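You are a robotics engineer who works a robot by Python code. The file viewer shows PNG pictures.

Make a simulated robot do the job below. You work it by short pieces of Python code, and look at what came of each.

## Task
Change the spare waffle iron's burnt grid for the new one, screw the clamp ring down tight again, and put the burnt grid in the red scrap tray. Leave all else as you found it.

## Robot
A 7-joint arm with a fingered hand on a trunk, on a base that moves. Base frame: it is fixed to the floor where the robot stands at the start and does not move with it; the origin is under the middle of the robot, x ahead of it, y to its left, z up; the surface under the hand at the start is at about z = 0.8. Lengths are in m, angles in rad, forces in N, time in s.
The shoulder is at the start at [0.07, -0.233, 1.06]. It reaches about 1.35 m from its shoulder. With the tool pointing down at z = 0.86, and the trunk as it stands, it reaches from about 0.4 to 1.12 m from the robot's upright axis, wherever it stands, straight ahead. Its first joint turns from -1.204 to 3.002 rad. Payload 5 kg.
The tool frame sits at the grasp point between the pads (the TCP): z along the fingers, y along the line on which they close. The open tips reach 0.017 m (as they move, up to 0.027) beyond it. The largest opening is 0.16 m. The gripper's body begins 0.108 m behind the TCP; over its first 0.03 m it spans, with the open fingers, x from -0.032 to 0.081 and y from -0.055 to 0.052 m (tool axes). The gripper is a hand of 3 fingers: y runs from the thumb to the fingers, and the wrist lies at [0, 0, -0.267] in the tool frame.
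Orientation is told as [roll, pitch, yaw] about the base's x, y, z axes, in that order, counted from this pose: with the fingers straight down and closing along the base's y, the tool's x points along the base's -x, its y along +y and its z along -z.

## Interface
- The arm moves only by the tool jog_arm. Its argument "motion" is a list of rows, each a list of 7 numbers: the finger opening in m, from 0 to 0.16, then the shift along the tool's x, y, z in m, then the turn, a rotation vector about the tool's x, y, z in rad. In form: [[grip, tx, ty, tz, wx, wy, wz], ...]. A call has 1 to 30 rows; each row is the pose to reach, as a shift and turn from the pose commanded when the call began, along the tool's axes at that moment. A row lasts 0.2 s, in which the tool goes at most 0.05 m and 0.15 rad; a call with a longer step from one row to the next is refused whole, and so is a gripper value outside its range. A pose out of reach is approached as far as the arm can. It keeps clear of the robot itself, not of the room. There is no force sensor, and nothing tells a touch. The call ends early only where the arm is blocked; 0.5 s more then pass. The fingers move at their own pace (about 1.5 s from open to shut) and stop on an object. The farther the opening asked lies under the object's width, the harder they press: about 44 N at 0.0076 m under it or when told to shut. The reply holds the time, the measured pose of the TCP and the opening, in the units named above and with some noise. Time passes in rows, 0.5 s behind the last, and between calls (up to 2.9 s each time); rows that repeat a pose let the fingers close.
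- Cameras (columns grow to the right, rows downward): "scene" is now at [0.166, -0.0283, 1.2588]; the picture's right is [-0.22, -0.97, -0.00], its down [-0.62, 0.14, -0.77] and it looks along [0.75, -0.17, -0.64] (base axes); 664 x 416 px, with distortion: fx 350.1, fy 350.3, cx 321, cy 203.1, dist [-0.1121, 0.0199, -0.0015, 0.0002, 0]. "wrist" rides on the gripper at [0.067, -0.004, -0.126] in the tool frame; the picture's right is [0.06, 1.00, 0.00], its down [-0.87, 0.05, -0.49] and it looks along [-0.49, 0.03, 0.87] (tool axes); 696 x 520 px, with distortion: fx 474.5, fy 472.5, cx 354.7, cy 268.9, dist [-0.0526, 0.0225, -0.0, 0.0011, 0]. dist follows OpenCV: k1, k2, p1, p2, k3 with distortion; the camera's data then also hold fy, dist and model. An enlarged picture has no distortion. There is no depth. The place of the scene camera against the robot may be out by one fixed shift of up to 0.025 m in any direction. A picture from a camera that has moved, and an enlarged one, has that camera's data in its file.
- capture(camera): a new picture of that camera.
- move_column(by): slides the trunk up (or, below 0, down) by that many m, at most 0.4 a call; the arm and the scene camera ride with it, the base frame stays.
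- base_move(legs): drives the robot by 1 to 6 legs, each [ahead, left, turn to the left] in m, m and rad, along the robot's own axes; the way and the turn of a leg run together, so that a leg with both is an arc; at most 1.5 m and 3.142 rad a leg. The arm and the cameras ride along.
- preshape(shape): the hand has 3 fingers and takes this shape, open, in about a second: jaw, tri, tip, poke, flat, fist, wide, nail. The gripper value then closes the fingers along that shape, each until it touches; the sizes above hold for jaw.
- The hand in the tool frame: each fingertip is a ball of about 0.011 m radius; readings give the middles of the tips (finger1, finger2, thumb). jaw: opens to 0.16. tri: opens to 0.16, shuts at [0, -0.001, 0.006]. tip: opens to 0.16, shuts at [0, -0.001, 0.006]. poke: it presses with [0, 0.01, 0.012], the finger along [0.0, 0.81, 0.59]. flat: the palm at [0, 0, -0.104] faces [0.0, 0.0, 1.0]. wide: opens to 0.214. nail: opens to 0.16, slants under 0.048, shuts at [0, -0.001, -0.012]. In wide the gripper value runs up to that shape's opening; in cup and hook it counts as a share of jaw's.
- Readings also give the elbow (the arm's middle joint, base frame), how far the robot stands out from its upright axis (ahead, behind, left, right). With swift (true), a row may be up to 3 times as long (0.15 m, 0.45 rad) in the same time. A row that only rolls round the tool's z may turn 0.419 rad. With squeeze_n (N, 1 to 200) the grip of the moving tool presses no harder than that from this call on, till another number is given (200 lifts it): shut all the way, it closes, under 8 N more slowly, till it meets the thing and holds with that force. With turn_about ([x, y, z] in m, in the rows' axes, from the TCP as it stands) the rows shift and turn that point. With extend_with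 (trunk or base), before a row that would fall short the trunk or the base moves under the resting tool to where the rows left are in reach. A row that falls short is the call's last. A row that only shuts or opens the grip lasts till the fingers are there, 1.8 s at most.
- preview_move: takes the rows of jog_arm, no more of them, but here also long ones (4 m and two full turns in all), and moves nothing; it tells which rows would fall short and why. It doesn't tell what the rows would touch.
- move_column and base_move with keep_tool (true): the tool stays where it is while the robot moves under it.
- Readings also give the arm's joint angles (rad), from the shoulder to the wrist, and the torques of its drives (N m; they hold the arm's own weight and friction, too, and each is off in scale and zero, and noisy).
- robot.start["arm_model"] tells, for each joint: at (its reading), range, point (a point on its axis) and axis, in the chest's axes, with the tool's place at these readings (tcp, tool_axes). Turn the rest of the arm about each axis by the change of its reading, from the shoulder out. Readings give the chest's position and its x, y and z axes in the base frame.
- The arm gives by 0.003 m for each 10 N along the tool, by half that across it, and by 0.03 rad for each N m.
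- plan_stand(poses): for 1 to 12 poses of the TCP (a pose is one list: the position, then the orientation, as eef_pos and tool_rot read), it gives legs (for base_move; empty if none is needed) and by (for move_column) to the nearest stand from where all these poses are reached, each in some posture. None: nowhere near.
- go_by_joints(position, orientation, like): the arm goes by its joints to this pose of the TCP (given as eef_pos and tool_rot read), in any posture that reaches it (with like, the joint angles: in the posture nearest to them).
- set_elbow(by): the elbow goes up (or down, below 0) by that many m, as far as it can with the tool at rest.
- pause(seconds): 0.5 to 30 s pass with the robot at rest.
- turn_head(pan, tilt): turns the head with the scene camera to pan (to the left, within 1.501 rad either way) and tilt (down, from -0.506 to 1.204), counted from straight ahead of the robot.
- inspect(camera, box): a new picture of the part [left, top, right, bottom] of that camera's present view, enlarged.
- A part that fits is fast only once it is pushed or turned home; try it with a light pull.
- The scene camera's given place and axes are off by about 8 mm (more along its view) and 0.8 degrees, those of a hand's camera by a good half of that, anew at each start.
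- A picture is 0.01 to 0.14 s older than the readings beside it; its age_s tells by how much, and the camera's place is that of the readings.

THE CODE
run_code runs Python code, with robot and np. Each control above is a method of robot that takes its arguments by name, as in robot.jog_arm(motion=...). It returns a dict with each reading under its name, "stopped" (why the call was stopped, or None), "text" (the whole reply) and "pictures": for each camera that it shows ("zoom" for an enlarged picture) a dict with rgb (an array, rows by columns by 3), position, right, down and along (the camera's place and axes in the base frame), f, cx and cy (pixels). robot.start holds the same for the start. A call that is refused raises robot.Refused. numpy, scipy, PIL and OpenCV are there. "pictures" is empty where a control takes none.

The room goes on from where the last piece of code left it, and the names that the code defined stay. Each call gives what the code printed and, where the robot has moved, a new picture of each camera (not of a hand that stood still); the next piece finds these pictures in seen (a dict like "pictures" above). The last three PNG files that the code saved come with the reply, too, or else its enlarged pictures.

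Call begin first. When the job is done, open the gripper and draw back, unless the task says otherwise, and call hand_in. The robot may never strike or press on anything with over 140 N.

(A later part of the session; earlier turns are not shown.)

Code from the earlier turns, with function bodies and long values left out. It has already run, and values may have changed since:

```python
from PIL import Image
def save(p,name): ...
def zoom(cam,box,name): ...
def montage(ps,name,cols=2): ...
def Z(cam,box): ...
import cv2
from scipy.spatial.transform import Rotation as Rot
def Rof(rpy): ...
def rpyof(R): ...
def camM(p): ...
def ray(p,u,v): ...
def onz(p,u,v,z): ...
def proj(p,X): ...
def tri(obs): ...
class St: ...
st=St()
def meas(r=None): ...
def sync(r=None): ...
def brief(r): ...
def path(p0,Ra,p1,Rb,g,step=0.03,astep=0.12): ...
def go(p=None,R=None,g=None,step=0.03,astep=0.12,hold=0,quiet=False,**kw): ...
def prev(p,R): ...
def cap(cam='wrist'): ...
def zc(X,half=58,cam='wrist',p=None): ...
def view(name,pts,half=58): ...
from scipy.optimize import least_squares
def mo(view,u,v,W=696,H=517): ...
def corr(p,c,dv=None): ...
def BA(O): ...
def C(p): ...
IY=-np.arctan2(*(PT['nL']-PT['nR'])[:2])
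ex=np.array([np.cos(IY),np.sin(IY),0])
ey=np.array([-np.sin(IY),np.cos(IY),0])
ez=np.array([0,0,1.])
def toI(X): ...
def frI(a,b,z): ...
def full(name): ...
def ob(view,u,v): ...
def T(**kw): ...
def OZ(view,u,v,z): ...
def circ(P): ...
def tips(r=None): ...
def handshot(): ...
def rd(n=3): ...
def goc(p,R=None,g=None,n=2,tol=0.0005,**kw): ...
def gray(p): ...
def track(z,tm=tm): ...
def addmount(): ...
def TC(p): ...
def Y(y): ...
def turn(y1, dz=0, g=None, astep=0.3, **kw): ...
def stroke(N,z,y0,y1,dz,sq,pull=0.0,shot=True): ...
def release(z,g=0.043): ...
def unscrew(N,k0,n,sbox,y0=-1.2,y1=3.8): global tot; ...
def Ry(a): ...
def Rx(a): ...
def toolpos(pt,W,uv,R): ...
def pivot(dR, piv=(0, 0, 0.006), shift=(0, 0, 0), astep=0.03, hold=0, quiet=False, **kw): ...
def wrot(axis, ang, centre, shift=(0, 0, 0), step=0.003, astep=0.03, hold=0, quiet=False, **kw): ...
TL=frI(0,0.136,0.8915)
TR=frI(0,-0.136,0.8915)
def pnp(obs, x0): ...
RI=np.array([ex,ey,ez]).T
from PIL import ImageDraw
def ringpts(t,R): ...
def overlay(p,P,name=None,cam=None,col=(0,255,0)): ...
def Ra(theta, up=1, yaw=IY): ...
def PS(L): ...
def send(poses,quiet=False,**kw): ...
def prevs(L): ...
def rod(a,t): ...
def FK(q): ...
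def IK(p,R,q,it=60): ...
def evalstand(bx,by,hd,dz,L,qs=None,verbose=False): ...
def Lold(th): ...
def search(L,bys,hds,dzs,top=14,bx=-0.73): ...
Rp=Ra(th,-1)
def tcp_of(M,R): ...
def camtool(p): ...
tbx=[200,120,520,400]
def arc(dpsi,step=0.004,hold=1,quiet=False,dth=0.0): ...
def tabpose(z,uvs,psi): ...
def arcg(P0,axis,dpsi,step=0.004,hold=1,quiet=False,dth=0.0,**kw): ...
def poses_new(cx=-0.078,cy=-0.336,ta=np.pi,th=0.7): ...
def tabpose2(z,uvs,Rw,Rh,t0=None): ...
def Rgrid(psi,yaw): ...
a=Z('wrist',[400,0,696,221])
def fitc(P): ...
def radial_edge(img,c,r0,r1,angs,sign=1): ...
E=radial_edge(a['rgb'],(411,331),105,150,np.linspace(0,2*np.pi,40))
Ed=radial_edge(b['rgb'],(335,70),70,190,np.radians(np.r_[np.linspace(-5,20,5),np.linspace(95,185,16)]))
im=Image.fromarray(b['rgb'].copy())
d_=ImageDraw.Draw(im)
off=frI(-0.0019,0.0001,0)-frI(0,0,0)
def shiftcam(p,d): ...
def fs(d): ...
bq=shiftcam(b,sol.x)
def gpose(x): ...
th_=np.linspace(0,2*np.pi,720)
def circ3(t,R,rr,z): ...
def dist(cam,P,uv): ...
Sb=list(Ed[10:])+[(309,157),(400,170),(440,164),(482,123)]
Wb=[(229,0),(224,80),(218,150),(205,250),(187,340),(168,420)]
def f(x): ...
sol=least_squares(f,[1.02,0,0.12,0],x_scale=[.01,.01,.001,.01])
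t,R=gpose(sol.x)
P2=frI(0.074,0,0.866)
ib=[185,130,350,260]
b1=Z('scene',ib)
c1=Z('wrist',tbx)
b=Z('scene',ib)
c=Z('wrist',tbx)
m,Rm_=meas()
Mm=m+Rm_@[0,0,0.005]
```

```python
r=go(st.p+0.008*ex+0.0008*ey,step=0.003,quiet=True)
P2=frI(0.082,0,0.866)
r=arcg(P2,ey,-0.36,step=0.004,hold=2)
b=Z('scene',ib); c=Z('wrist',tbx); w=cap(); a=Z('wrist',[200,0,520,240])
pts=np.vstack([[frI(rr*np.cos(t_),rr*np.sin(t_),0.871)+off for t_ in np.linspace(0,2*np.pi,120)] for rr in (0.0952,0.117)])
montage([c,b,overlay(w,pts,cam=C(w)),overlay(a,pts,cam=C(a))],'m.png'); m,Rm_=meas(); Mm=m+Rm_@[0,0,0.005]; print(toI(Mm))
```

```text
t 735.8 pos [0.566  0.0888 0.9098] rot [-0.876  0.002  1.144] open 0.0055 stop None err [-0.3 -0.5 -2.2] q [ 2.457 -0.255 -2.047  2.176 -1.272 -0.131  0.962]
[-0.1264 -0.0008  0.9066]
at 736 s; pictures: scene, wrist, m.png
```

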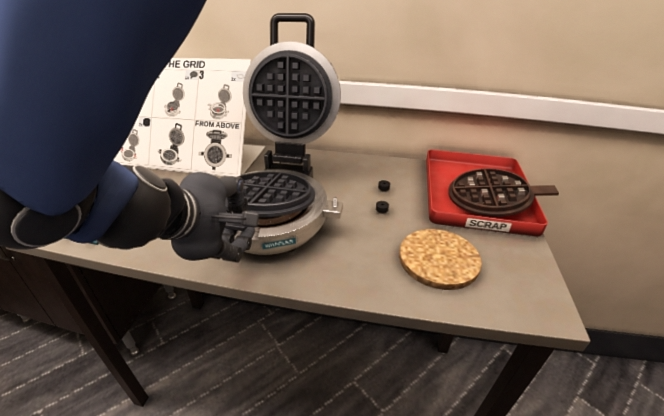

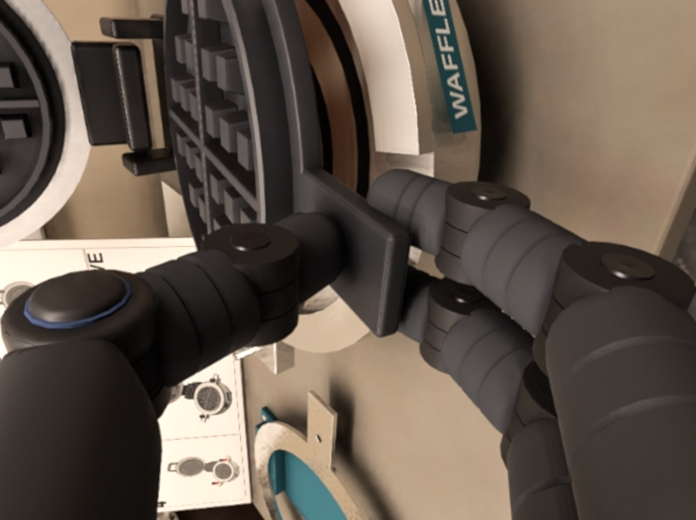

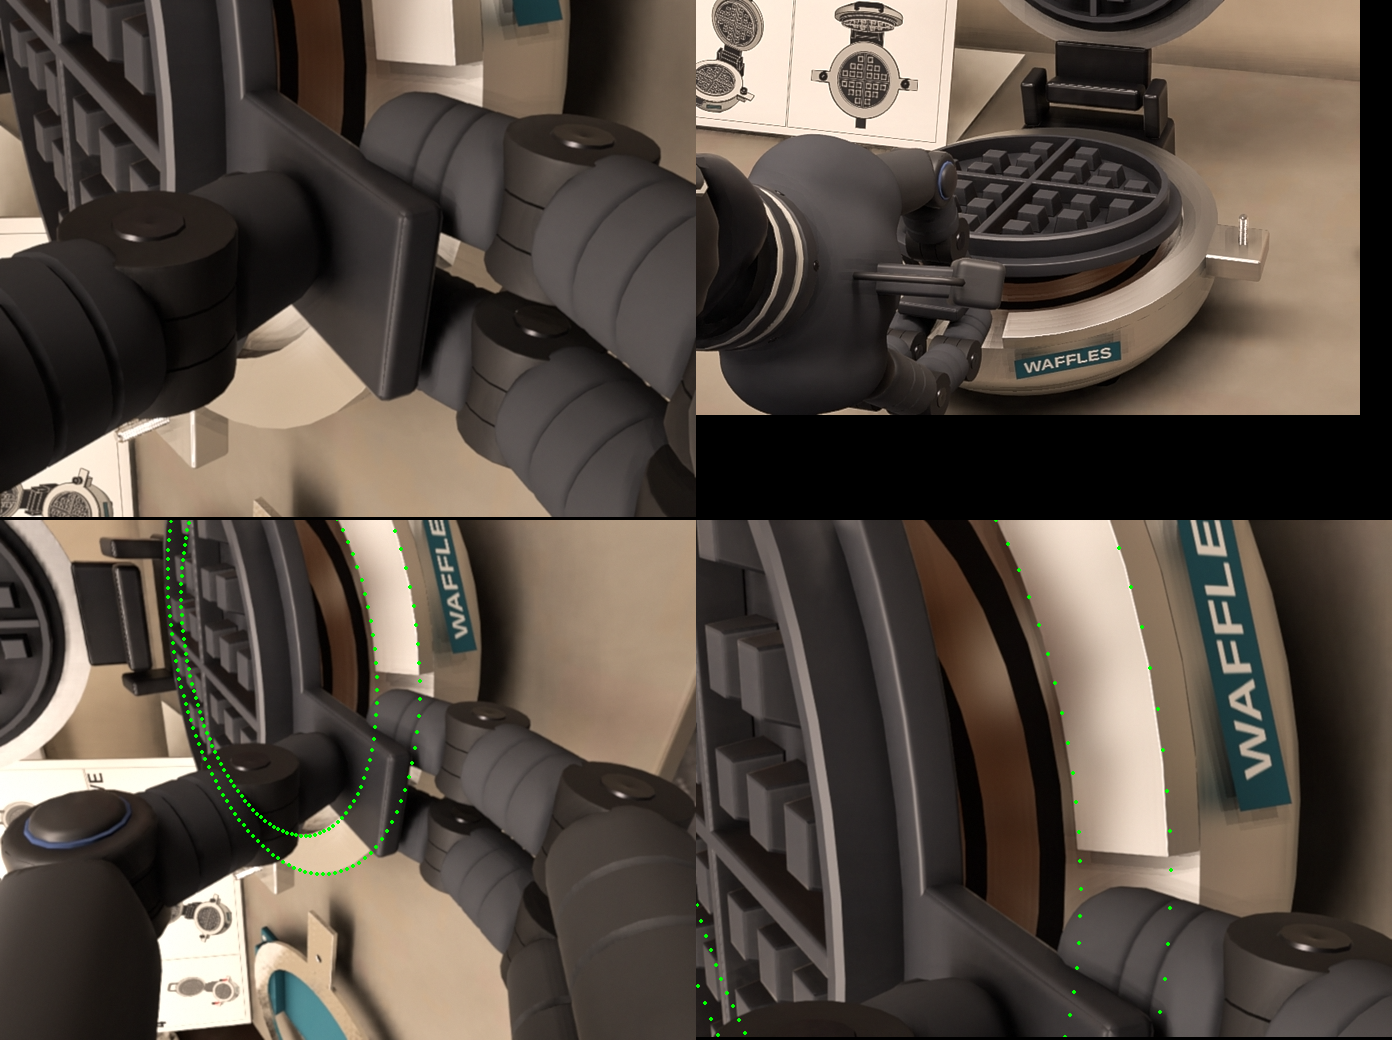

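```python
d0=bq['position']-np.array(Z('scene',ib)['position'])*0-np.array(b1['position'])
def fs(d):
    q=shiftcam(b1,d)
    return np.r_[proj(q,TL+off)[0]-(135,168),proj(q,TR+off)[0]-(546,215),proj(q,frI(0,0,0.864)+off)[0]-(336,226)]
sol=least_squares(fs,np.zeros(3),x_scale=.001); dS=sol.x; print(dS,sol.fun.round(1))
obs=[(C(c),(-0.147,-0.016,0),(411,210),1),(C(c),(-0.147,0.016,0),(387,402),1),(C(c),(-0.147,-0.016,-0.0065),(439,210),1),(C(c),(-0.147,0.016,-0.0065),(412,397),1),(C(c),(-0.092,-0.016,0),(243,94),1),
     (shiftcam(b,dS),(0,0,0.0112),(331,180),2),(shiftcam(b,dS),(0.081,0,0.0112),(381,141),2),(shiftcam(b,dS),(0,-0.081,0.0112),(455,203),2)]
t,R,res=pnp(obs,(frI(-0.008,0,0.888),Rgrid(0.2,IY)))
print(res); print('centre',toI(t-off),'far',toI(t+R@[0.0935,0,-0.0072]-off),'root',toI(t+R@[-0.1,0,0]-off),Rot.from_matrix(RI.T@R).as_euler('ZYX'))
print('M in grid',R.T@(Mm-t))
print('notch',toI(onz(C(a),1078-696,848-520,0.871)-off),toI(onz(C(a),1168-696,854-520,0.871)-off))
a2=Z('wrist',[140,60,320,195]); 
G=np.vstack([circ3(t,R,0.085,0.0112)[::6],t+np.array([[s_,0,0.0112] for s_ in np.linspace(-0.08,0.08,17)]+[[0,s_,0.0112] for s_ in np.linspace(-0.08,0.08,17)])@R.T])
montage([overlay(a2,G,cam=C(a2)),overlay(b,G,cam=shiftcam(b,dS))],'m.png')
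```

```text
[ 0.0104  0.0022 -0.0191] [-0.3 -1.3 -0.5  0.7  0.8  0.5]
[ -2.9   5.2  -7.2  -0.    6.9  -0.4   2.1  -4.3   1.6   2.3   7.3   3.9 -11.4  -1.7   9.5  -2.5]
centre [-0.0017 -0.0005  0.8878] far [ 0.089  -0.0003  0.864 ] root [-0.1001 -0.0004  0.9057] [-0.0009  0.1798  0.0405]
M in grid [-0.1242 -0.0007 -0.0035]
notch [-0.0927 -0.0195  0.871 ] [-0.114  -0.0239  0.871 ]
at 736 s; pictures: m.png
```

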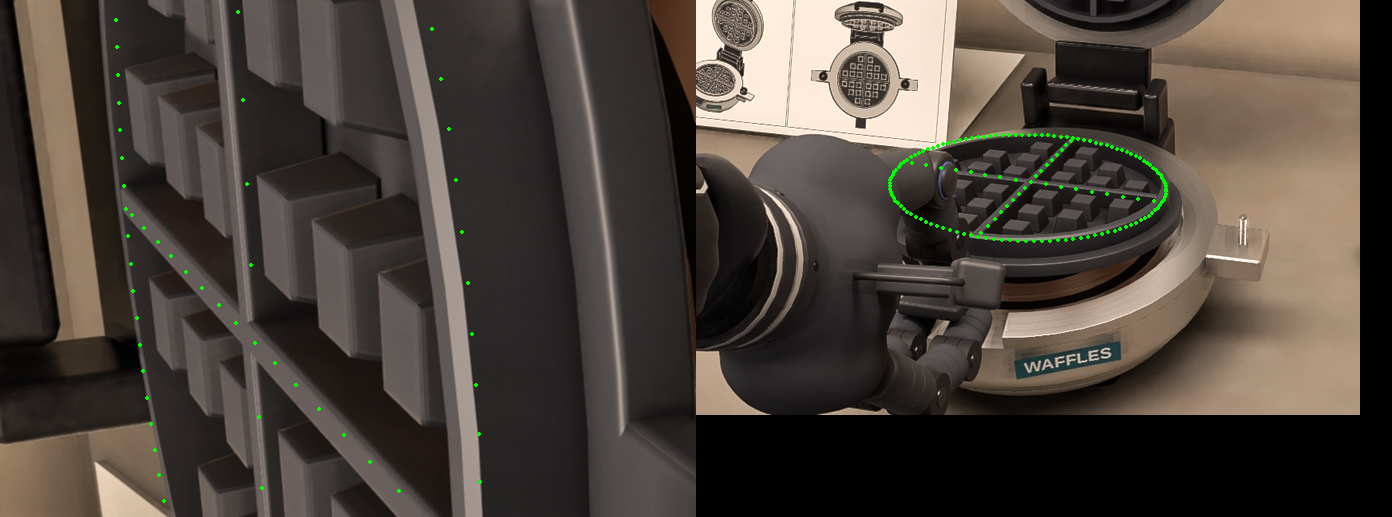

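```python
obs2=obs[:5]+[(C(a2),(0,0,0.0112),(247,333),1),(shiftcam(b,dS),(0,0,0.0112),(331,180),2),(shiftcam(b,dS),(0.081,0,0.0112),(381,141),2),(shiftcam(b,dS),(0,-0.081,0.0112),(455,203),2)]
rimuv=[(412,0),(452,200),(470,330),(482,480),(104,0),(112,140),(130,260),(165,490)]
def f(x):
    R=Rot.from_rotvec(x[3:]).as_matrix()@Rgrid(0.18,IY); t=x[:3]
    return np.r_[np.concatenate([(proj(c_,t+R@np.array(m_))[0]-uv)*w_ for c_,m_,uv,w_ in obs2]),dist(C(a2),circ3(t,R,0.085,0.0112),rimuv)]
sol=least_squares(f,np.r_[t,0,0,0],x_scale=[.001]*3+[.01]*3); t=sol.x[:3]; R=Rot.from_rotvec(sol.x[3:]).as_matrix()@Rgrid(0.18,IY)
print(sol.fun.round(1)); print('centre',toI(t-off),'far',toI(t+R@[0.0935,0,-0.0072]-off),'root',toI(t+R@[-0.1,0,0]-off),Rot.from_matrix(RI.T@R).as_euler('ZYX'))
print('M in grid',R.T@(Mm-t))
```

```text
[-3.7  7.7 -5.  -1.2  5.9  1.   3.9 -6.1  0.4  2.   4.8  4.2  9.6  2.8 -7.1 -3.7 11.4 -8.   4.   0.5  3.2  4.   1.9  2.   3.8  1.6]
centre [-0.001  -0.0013  0.8879] far [ 0.0898 -0.0022  0.8646] root [-0.0995 -0.0002  0.9052] [-0.0111  0.1741  0.0166]
M in grid [-0.1249 -0.001  -0.003 ]
at 736 s; pictures: none, as the robot has not moved
```

```python
r=go(st.p+0.0045*ex+0.0008*ey,step=0.0015,hold=1,quiet=True)
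P2=frI(0.092,0,0.866)
r=arcg(P2,ey,-0.125,step=0.003,hold=2)
b=Z('scene',ib); c=Z('wrist',tbx); a=Z('wrist',[200,0,520,240])
montage([c,b,overlay(a,pts,cam=C(a))],'m.png'); m,Rm_=meas(); Mm=m+Rm_@[0,0,0.005]; print(toI(Mm))
```

```text
t 739.6 pos [0.5672 0.0881 0.8858] rot [-0.879  0.004  1.142] open 0.0059 stop None err [-0.2 -1.6  0.8] q [ 2.402 -0.274 -2.059  2.171 -1.302 -0.171  0.988]
[-0.125  -0.001   0.8826]
at 740 s; pictures: scene, wrist, m.png
```

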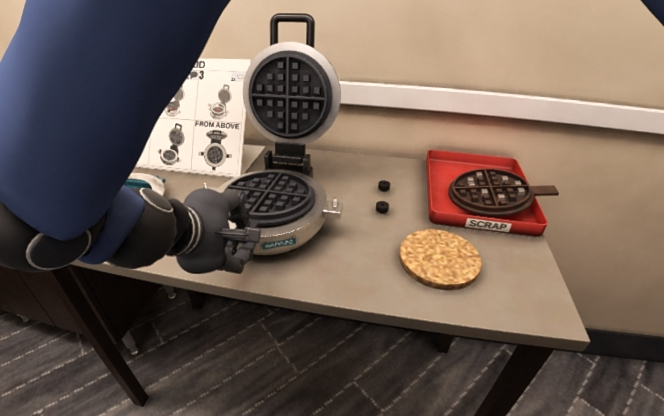

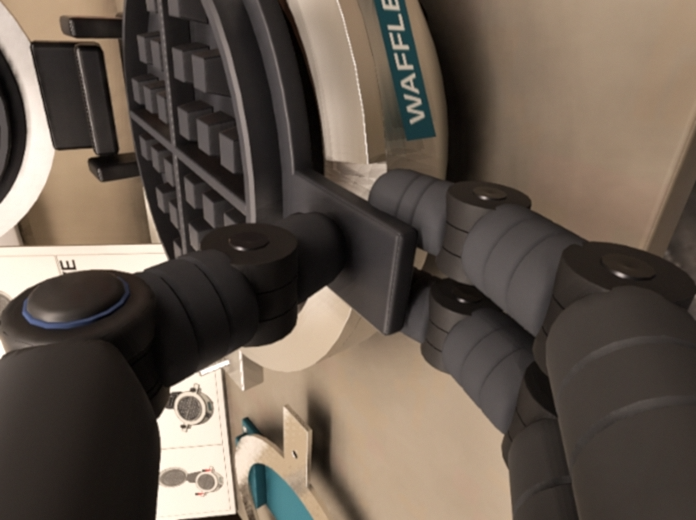

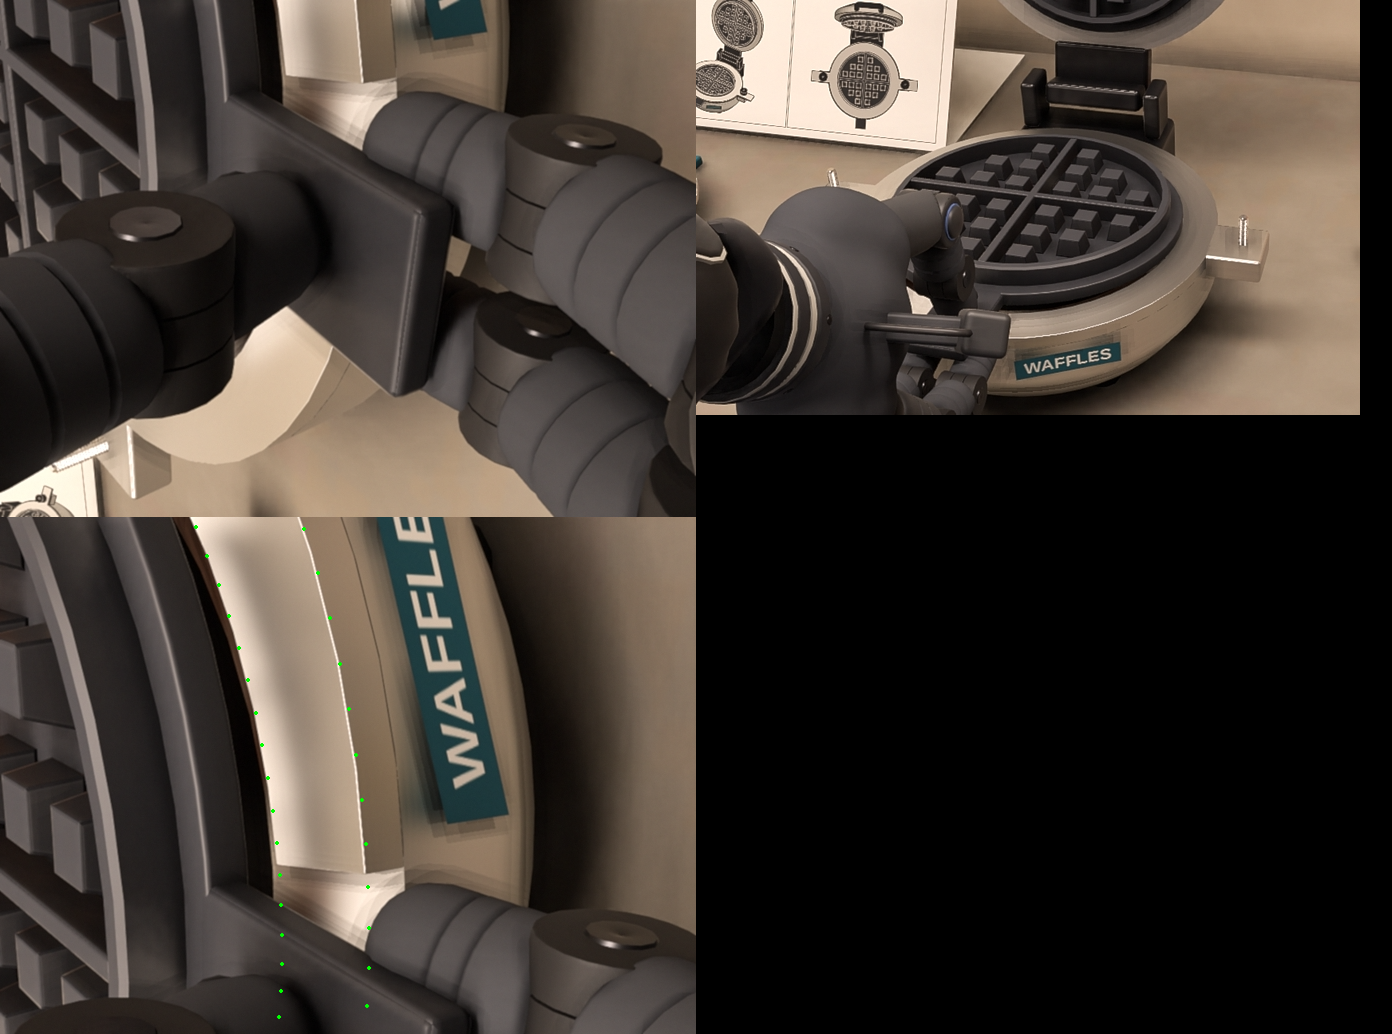

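```python
r=go(st.p-0.007*ez-0.0005*ex+0.0005*ey,step=0.002,hold=1)
c1=Z('wrist',tbx)
r=go(st.p-0.007*ez,step=0.002,hold=2); print(tips())
b=Z('scene',ib); c=Z('wrist',tbx); a=Z('wrist',[200,0,520,240])
montage([c1,c,b,a],'m.png'); m,Rm_=meas(); Mm=m+Rm_@[0,0,0.005]; print(toI(Mm))
```

```text
t 740.7 pos [0.5674 0.0896 0.8793] rot [-0.88   0.004  1.146] open 0.0059 stop None err [ 0.3 -0.8  1.3] q [ 2.393 -0.283 -2.066  2.173 -1.304 -0.18   1.   ]
t 742.0 pos [0.5669 0.0894 0.8706] rot [-0.88   0.004  1.146] open 0.0062 stop None err [-0.2 -1.  -0.4] q [ 2.382 -0.291 -2.073  2.169 -1.304 -0.188  1.007]
[[ 0.0144  0.015   0.0072]
 [-0.0147  0.0144  0.0073]
 [ 0.0007 -0.0127  0.0029]]
[-0.1259  0.0001  0.8674]
at 742 s; pictures: scene, wrist, m.png
```

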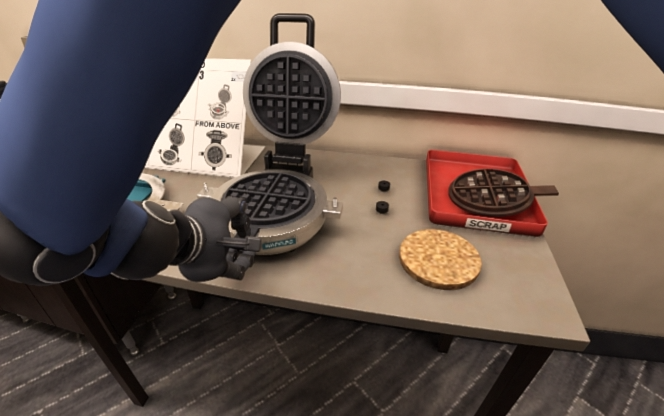

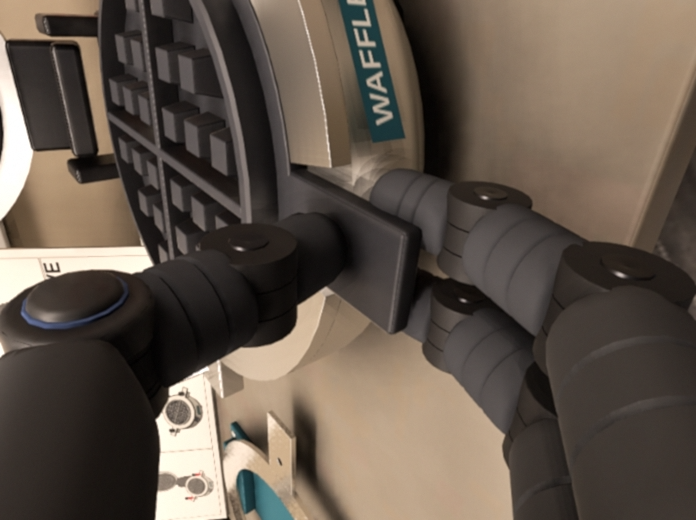

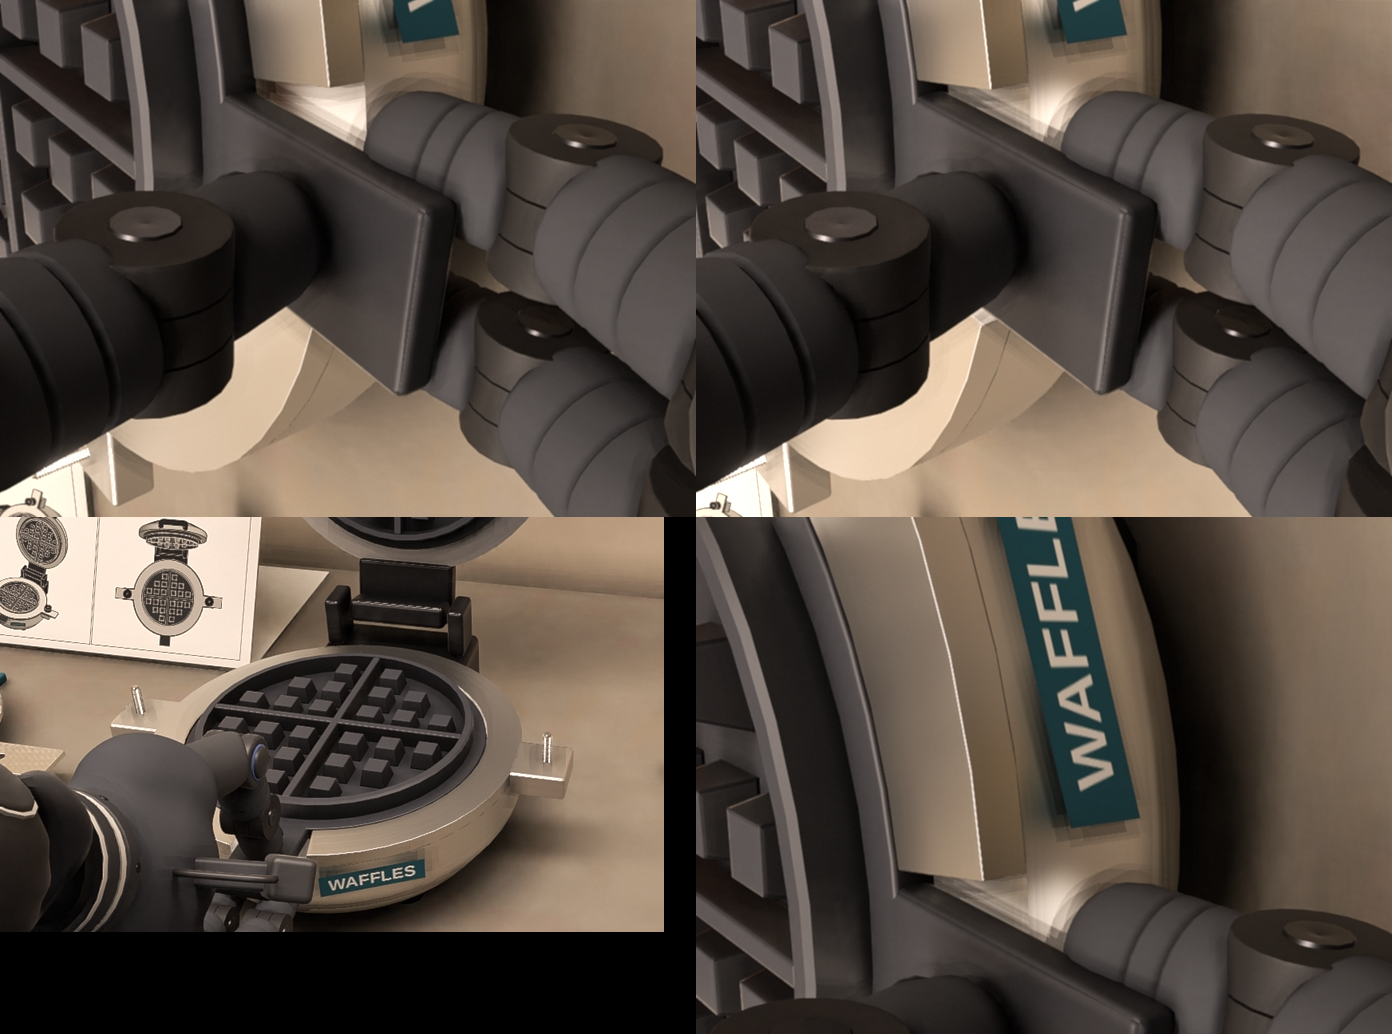

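```python
print(prevs([(st.p-0.05*ex,Rp),(st.p-0.05*ex+0.09*ez,Rp),(frI(-0.05,0,0.99),Ra(1.2,-1,IY))]))
r=go(st.p-0.0015*ez,step=0.002,quiet=True)
r=go(g=0.03,hold=1)
c=Z('wrist',tbx)
r=go(st.p-0.05*ex,step=0.006,hold=1)
a=Z('wrist',[100,0,480,284])
r=go(st.p+0.09*ez,step=0.02,hold=1)
montage([c,a],'m.png')
```

```text
every row is in reach
fingertips at the last pose, as now bent (base frame): [[0.623, 0.046, 0.977], [0.635, 0.074, 0.978], [0.651, 0.05, 0.992]]
t 743.9 pos [0.5663 0.0879 0.8691] rot [-0.87   0.006  1.143] open 0.03 stop None err [-0.8 -2.5 -0.4] q [ 2.379 -0.286 -2.073  2.169 -1.3   -0.187  1.002]
t 746.1 pos [0.5213 0.1105 0.8676] rot [-0.873  0.005  1.145] open 0.03 stop None err [-0.3 -0.6 -1.9] q [ 2.328 -0.305 -1.958  2.217 -1.442 -0.159  1.094]
t 747.7 pos [0.5219 0.1089 0.9579] rot [-0.87   0.004  1.143] open 0.03 stop None err [ 0.3 -2.2 -1.6] q [ 2.536 -0.232 -1.92   2.217 -1.321 -0.016  0.979]
at 748 s; pictures: scene, wrist, m.png
```

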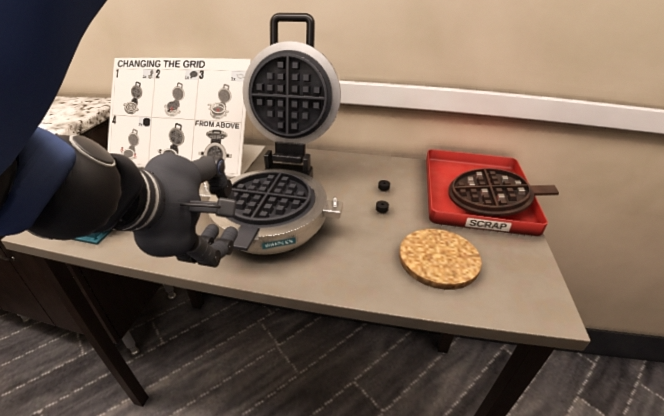

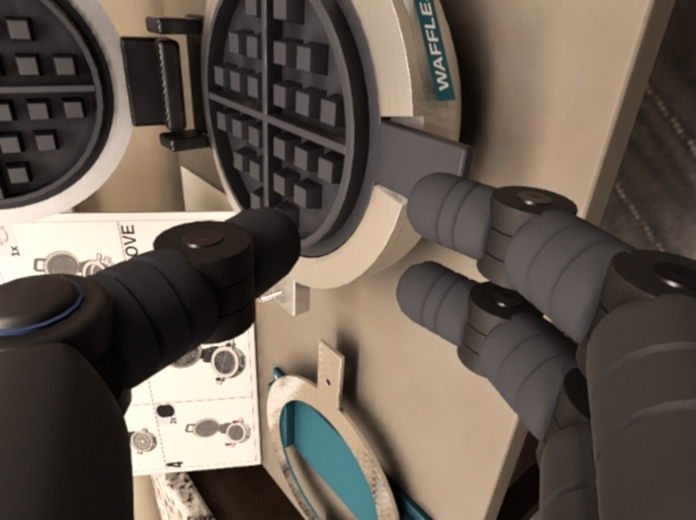

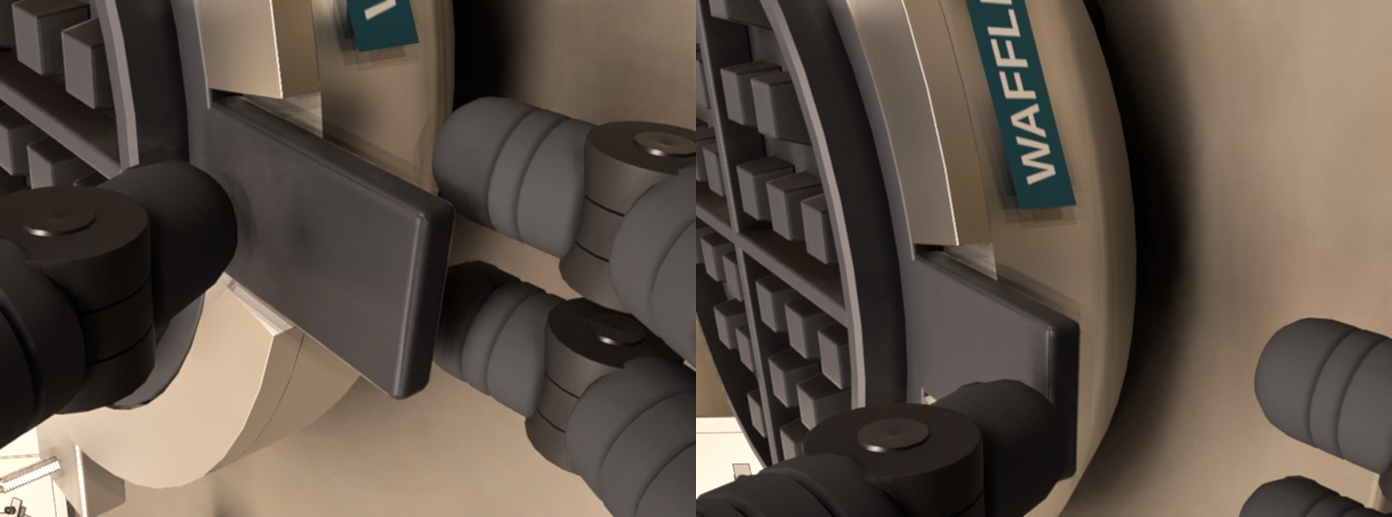

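```python
go(frI(-0.06,0,0.99),Ra(1.2,-1,IY),g=0.1,step=0.025,astep=0.1)
go(frI(-0.04,0,1.0),Y(IY+np.pi/2),step=0.025,astep=0.1)
r=go(frI(-0.03,0,1.0),Y(IY),step=0.025,astep=0.13,hold=2)
wg=cap(); ag=zc(frI(-0.01,0,0.875),half=240,p=wg)
G=np.vstack([circ3(frI(0,0,0),RI,0.085,0.8828)[::8],circ3(frI(0,0,0),RI,0.117,0.871)[::8],[TL,TR]])
montage([ag,overlay(ag,G,cam=C(ag))],'m.png')
print(prevs([(frI(-0.011,0.2515,0.95),Y(IY)),(frI(-0.011,0.2515,0.829),Y(IY)),(frI(-0.011,0.2515,0.93),Y(IY)),(frI(0,-0.157,0.93),Y(IY)),(frI(0,-0.157,0.897),Y(IY))]))
```

```text
t 749.9 pos [0.6291 0.0598 0.9888] rot [-0.373 -0.002  1.142] open 0.0976 stop None err [-1.2 -0.6 -1.2] q [ 2.414  0.061 -2.019  1.874 -1.121  0.347  0.4  ]
t 751.2 pos [0.6491 0.0529 0.9976] rot [0.001 0.004 1.143] open 0.0976 stop None err [ 0.6  0.7 -2.4] q [ 2.33   0.089 -2.049  1.627 -1.134  0.73   0.159]
t 755.1 pos [0.6552 0.0482 1.0012] rot [ 0.002  0.003 -0.426] open 0.0976 stop None err [-2.4  0.2  1.2] q [ 2.299  0.101 -2.011  1.595 -1.199  0.712  1.682]
every row is in reach
fingertips at the last pose, as now bent (base frame): [[0.631, -0.048, 0.891], [0.658, -0.06, 0.891], [0.594, -0.164, 0.892]]
at 755 s; pictures: scene, wrist, m.png
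```

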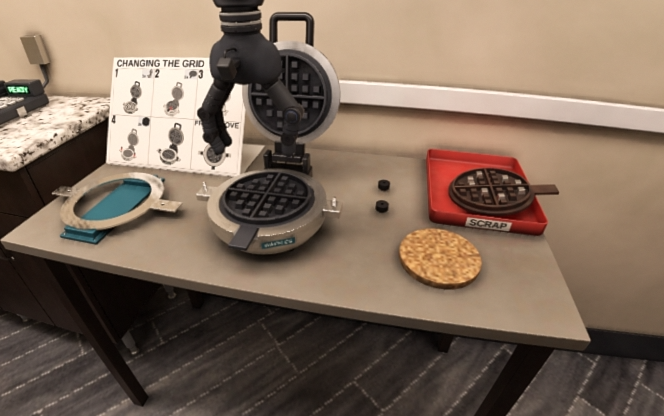

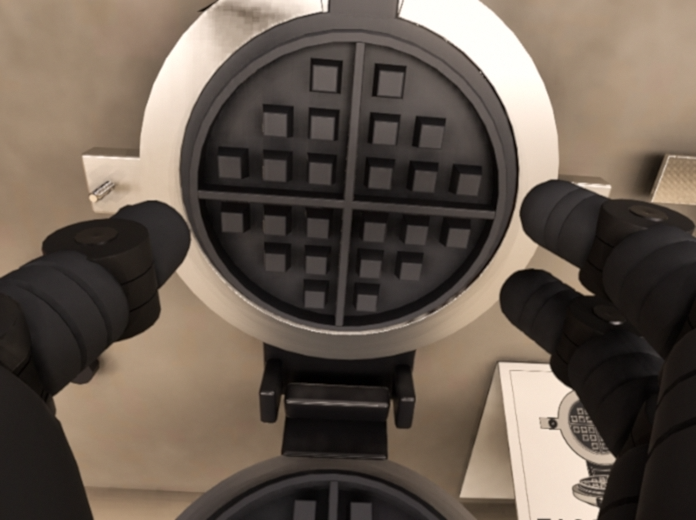

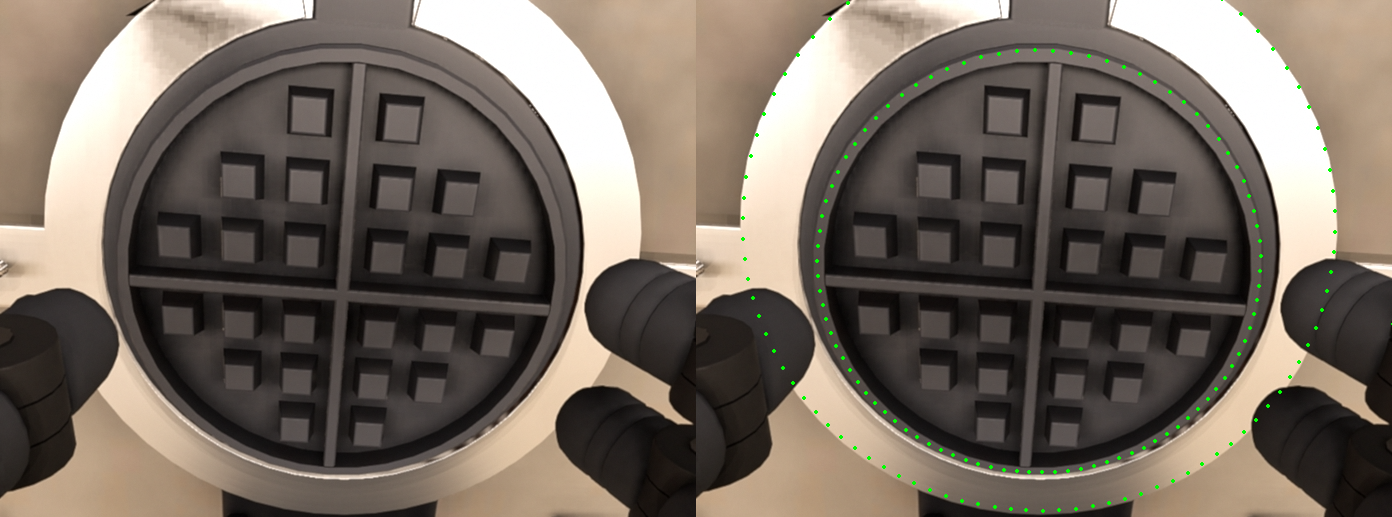

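```python
r=go(frI(-0.03,0.37,1.0),Y(IY),g=0.14,step=0.025,hold=2)
wr1=cap(); 
r=go(frI(-0.011,0.2515,0.90),Y(IY),g=0.105,step=0.02,hold=2)
wr2=cap(); ar2=Z('wrist',[170,40,560,331])
montage([wr1,ar2],'m.png')
```

```text
SHORT 0.1537 0.003 time: 757.9
eef_pos: [0.7481, 0.2445, 0.9986]
tool_rot: [0.002, 0.0, -0.424]
opening: 0.1407
shape: jaw
fingertips: [[0.0154, 0.081, 0.007], [-0.0147, 0.0794, 0.0063], [-0.0002, -0.0818, 0.0049]]
joint angles: [2.241, -0.333, -2.103, 1.038, -1.241, 0.916, 1.567]
joint torques: [47.31, 19.13, 3.73, -17.64, -0.74, -0.02, -0.07]
elbow: [0.3845, -0.0322, 1.3768]
out of reach, approached as far as the 
Traceback (most recent call last):
  File "code125", line 2, in <module>
    r=go(frI(-0.03,0.37,1.0),Y(IY),g=0.14,step=0.025,hold=2)
  File "code4", line 33, in go
    return send(P,quiet=quiet,**kw)
  File "code68", line 9, in send
    print('SHORT',round(e,4),round(ea,3),r['text'][:400]); sync(r); raise RuntimeError('move fell short')
                                                                    ^^^^^^^^^^^^^^^^^^^^^^^^^^^^^^^^^^^^^
RuntimeError: move fell short
at 758 s; pictures: scene, wrist
```

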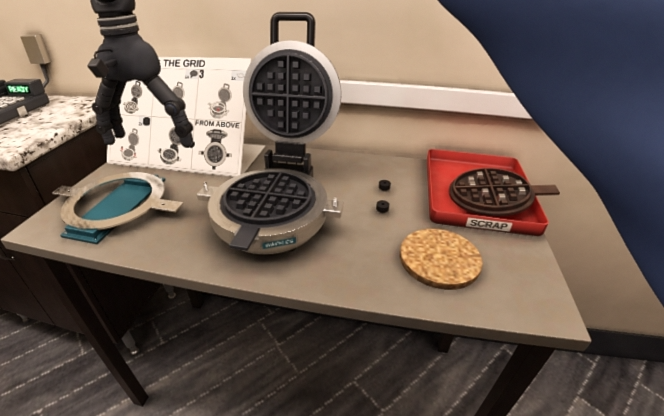

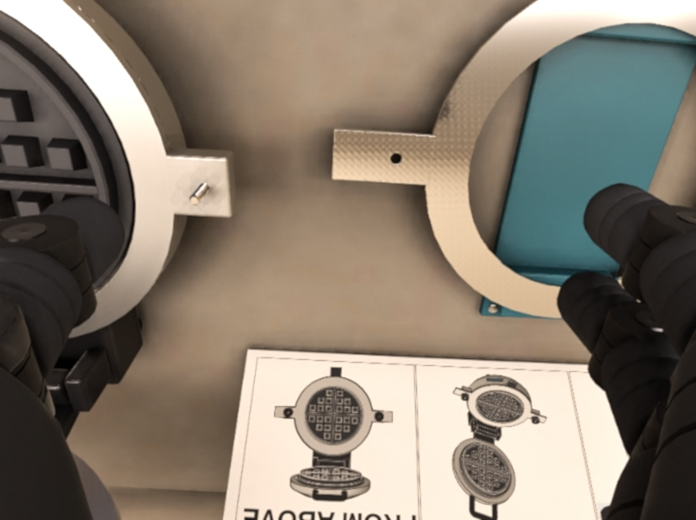

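```python
wr1=seen['wrist']
r=go(frI(-0.05,0.05,1.0),Y(IY),g=0.105,step=0.025,hold=1)
hd=r['robot x, y, heading'][2]; dv=Rot.from_euler('z',-hd).as_matrix()@(0.15*ey)
r=robot.base_move(legs=[[float(dv[0]),float(dv[1]),0.0]]); st.last=r; print(r['text'][:900]); sync(r); print(toI(st.p),rpyof(st.R),st.g)
```

```text
t 759.9 pos [0.6587 0.0998 0.9994] rot [ 0.002  0.    -0.424] open 0.1041 stop None err [-1.4 -2.  -0.6] q [ 2.288  0.028 -1.983  1.546 -1.203  0.723  1.719]
time: 761.4
eef_pos: [0.7205, 0.2389, 1.0012]
tool_rot: [0.004, 0.0, -0.424]
opening: 0.1041
shape: jaw
fingertips: [[0.0152, 0.0628, 0.0068], [-0.0151, 0.0635, 0.0051], [0.0003, -0.065, 0.0044]]
joint angles: [2.29, 0.028, -1.983, 1.548, -1.203, 0.723, 1.719]
joint torques: [45.85, 8.73, 7.94, -14.36, -0.54, -0.17, -0.2]
elbow: [0.4197, -0.0835, 1.4301]
trunk travel left (down, up): [-0.462, 0.478]
robot x, y, heading: [-0.0245, 0.2302, -0.212]
stands out: [0.782, 0.28, 0.28, 0.318]
chest position: [-0.0208, 0.2269, 1.0703]
chest axes: [[0.9778, -0.2094, -0.0042], [0.2094, 0.9778, 0.0024], [0.0036, -0.0033, 1.0]]
head pan, tilt: [0.0, 0.6]
[-0.0518  0.1998  1.0012] [ 0.004  0.    -0.424] 0.105
at 761 s; pictures: scene, wrist
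```

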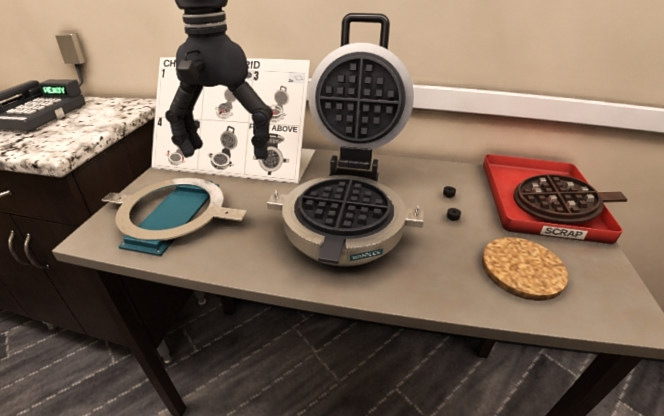

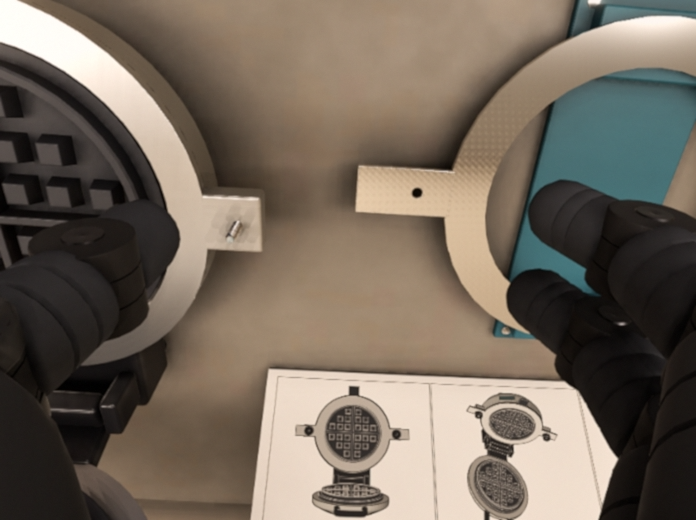

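```python
w=seen['wrist']; a=zc(TL,half=58,p=w)
r=go(frI(-0.03,0.33,0.98),Y(IY),g=0.14,step=0.025,hold=2)
wr1=cap()
r=go(frI(-0.011,0.2515,0.89),Y(IY),g=0.105,step=0.02,hold=2)
wr2=cap(); ar2=Z('wrist',[170,40,560,331])
montage([overlay(a,[TL,TL-0.0205*ez],cam=C(a)),wr1,ar2],'m.png')
```

```text
t 763.9 pos [0.7958 0.3532 0.9778] rot [ 0.     0.    -0.424] open 0.1408 stop None err [ 1.6  4.8 -2.2] q [ 2.224 -0.239 -2.054  1.18  -1.218  0.82   1.623]
t 766.4 pos [0.7798 0.2716 0.8882] rot [ 0.     0.    -0.424] open 0.1053 stop None err [ 0.8  2.5 -1.8] q [ 2.143 -0.079 -2.061  1.415 -1.126  0.639  1.71 ]
at 766 s; pictures: scene, wrist, m.png
```

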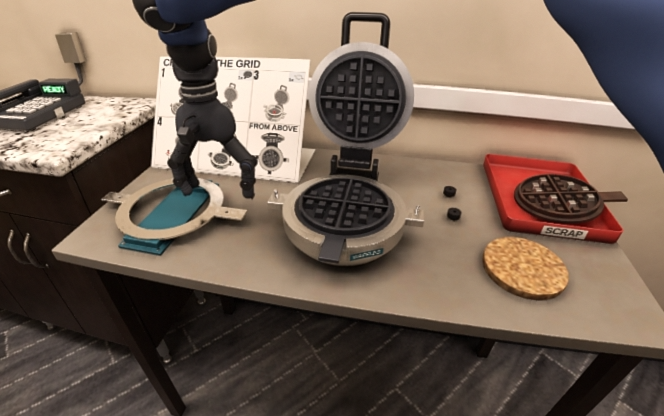

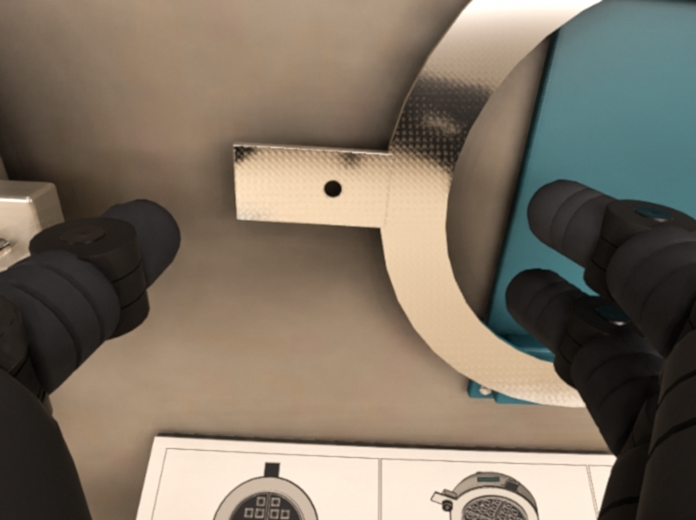

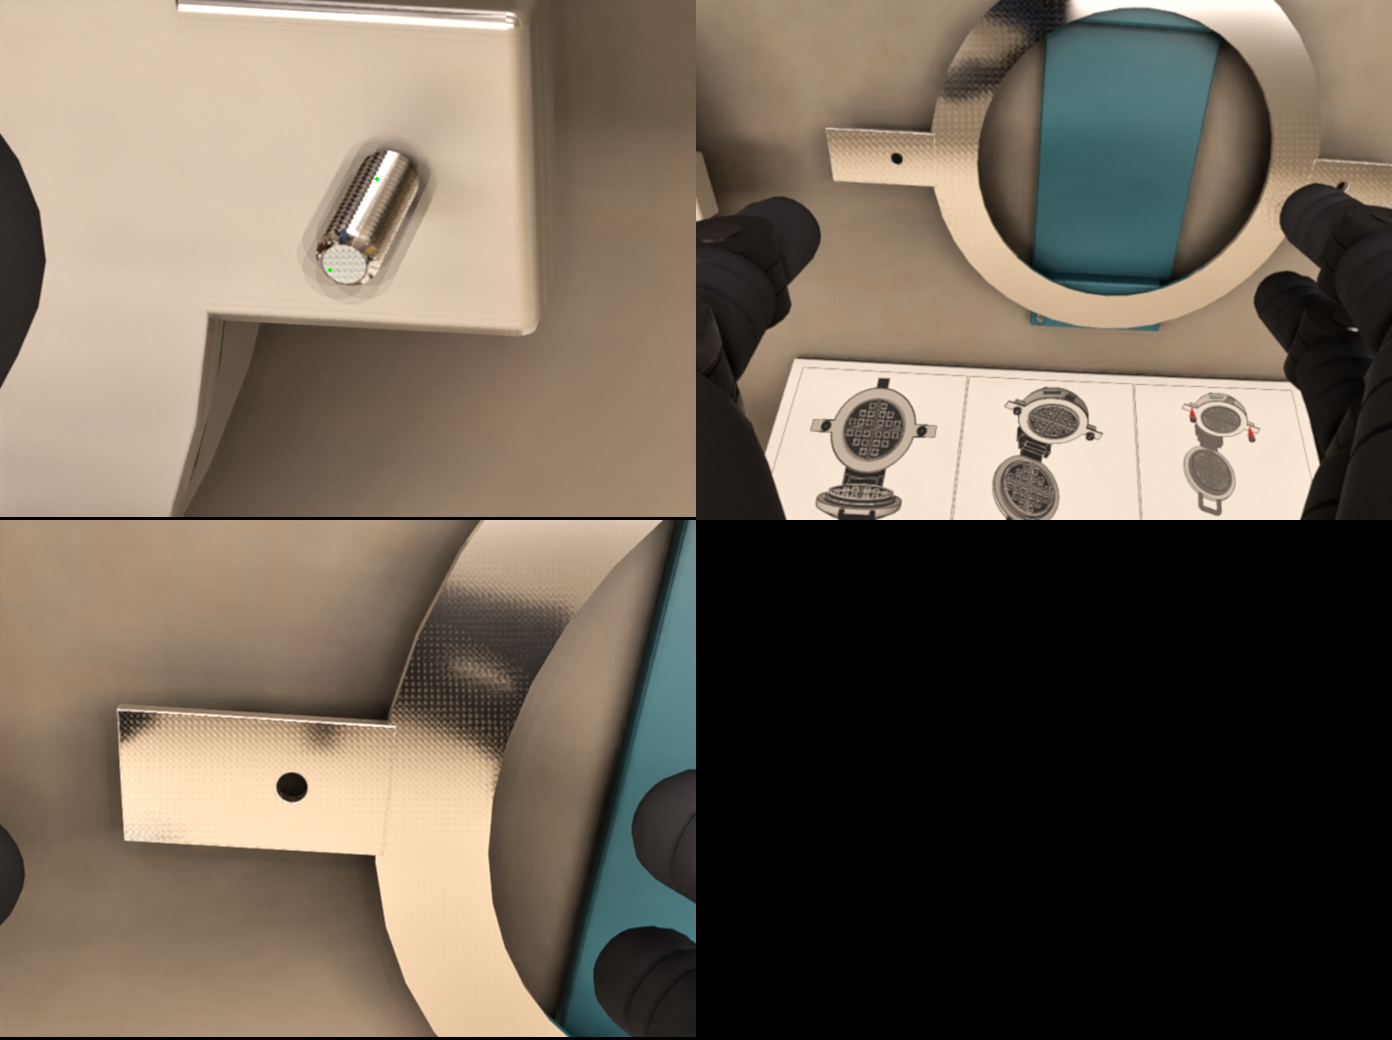

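```python
print('stud',toI(onz(C(a),345,264,0.8915)))
c1,c2=C(wr1),C(ar2)
print('hole',toI(tri([(c1,897-696,158),(c2,292,787-520)])[0]),tri([(c1,897-696,158),(c2,292,787-520)])[1])
for nm,uv in [('hole',(292,267)),('ear f',(119,190)),('ear b',(125,320)),('root f',(394,206)),('root b',(376,335)),('inner',(494,278))]:
    print(nm,toI(onz(c2,*uv,0.828)))
print('far hole',toI(onz(c1,1344-696,186,0.828)),'near',toI(onz(c1,201,158,0.828)))
P=[toI(onz(c1,u_-696,v_,0.828)) for u_,v_ in [(978,160),(1272,140),(1120,295),(1140,8),(1020,270),(1240,245),(1020,60),(1245,60)]]
print(fitc(P))
```

```text
stud [-0.0007  0.1375  0.8915]
hole [-0.0109  0.246   0.8257] [0.0005 0.0005]
hole [-0.0112  0.246   0.828 ]
ear f [-0.0267  0.2069  0.828 ]
ear b [0.0047 0.2064 0.828 ]
root f [-0.0269  0.2682  0.828 ]
root b [0.0048 0.267  0.828 ]
inner [-0.0115  0.2933  0.828 ]
far hole [-0.0125  0.5181  0.828 ] near [-0.0122  0.2469  0.828 ]
(array([-0.0097,  0.3822]), np.float64(0.0887737416677631), np.float64(0.0020762544179733695))
at 766 s; pictures: none, as the robot has not moved
```

```python
def settle(p,R=None,n=2,tol=0.0007,**kw):
    p=np.array(p,float); r=go(p,R,hold=2,quiet=True,**kw)
    for k in range(n):
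        e=p-meas(r)[0]
        if np.linalg.norm(e)<tol: break
        r=go(st.p+0.8*e,hold=2,quiet=True)
    print('settled',toI(meas(r)[0]),'target',toI(p),r['tool_rot']); return r
Rr=Y(IY)@Rx(0.04)
r=go(frI(-0.011,0.2505,0.85),Rr,step=0.01,hold=1)
r=settle(frI(-0.0112,0.2505,0.830),Rr,step=0.005)
rb=[130,110,590,400]; a=Z('wrist',rb); b=zc(frI(-0.011,0.25,0.83),half=58,cam='scene'); montage([a,b],'m.png'); print(tips())
```

```text
t 767.8 pos [0.7779 0.2721 0.8508] rot [-0.041 -0.002 -0.425] open 0.1053 stop None err [-0.7  3.9  0.8] q [ 2.103 -0.108 -2.084  1.403 -1.138  0.614  1.709]
settled [-0.0109  0.2498  0.8304] target [-0.0112  0.2505  0.83  ] [-0.041, -0.002, -0.425]
[[ 0.0152  0.0634  0.0071]
 [-0.0144  0.0619  0.0069]
 [ 0.0001 -0.0643  0.0046]]
at 771 s; pictures: scene, wrist, m.png
```

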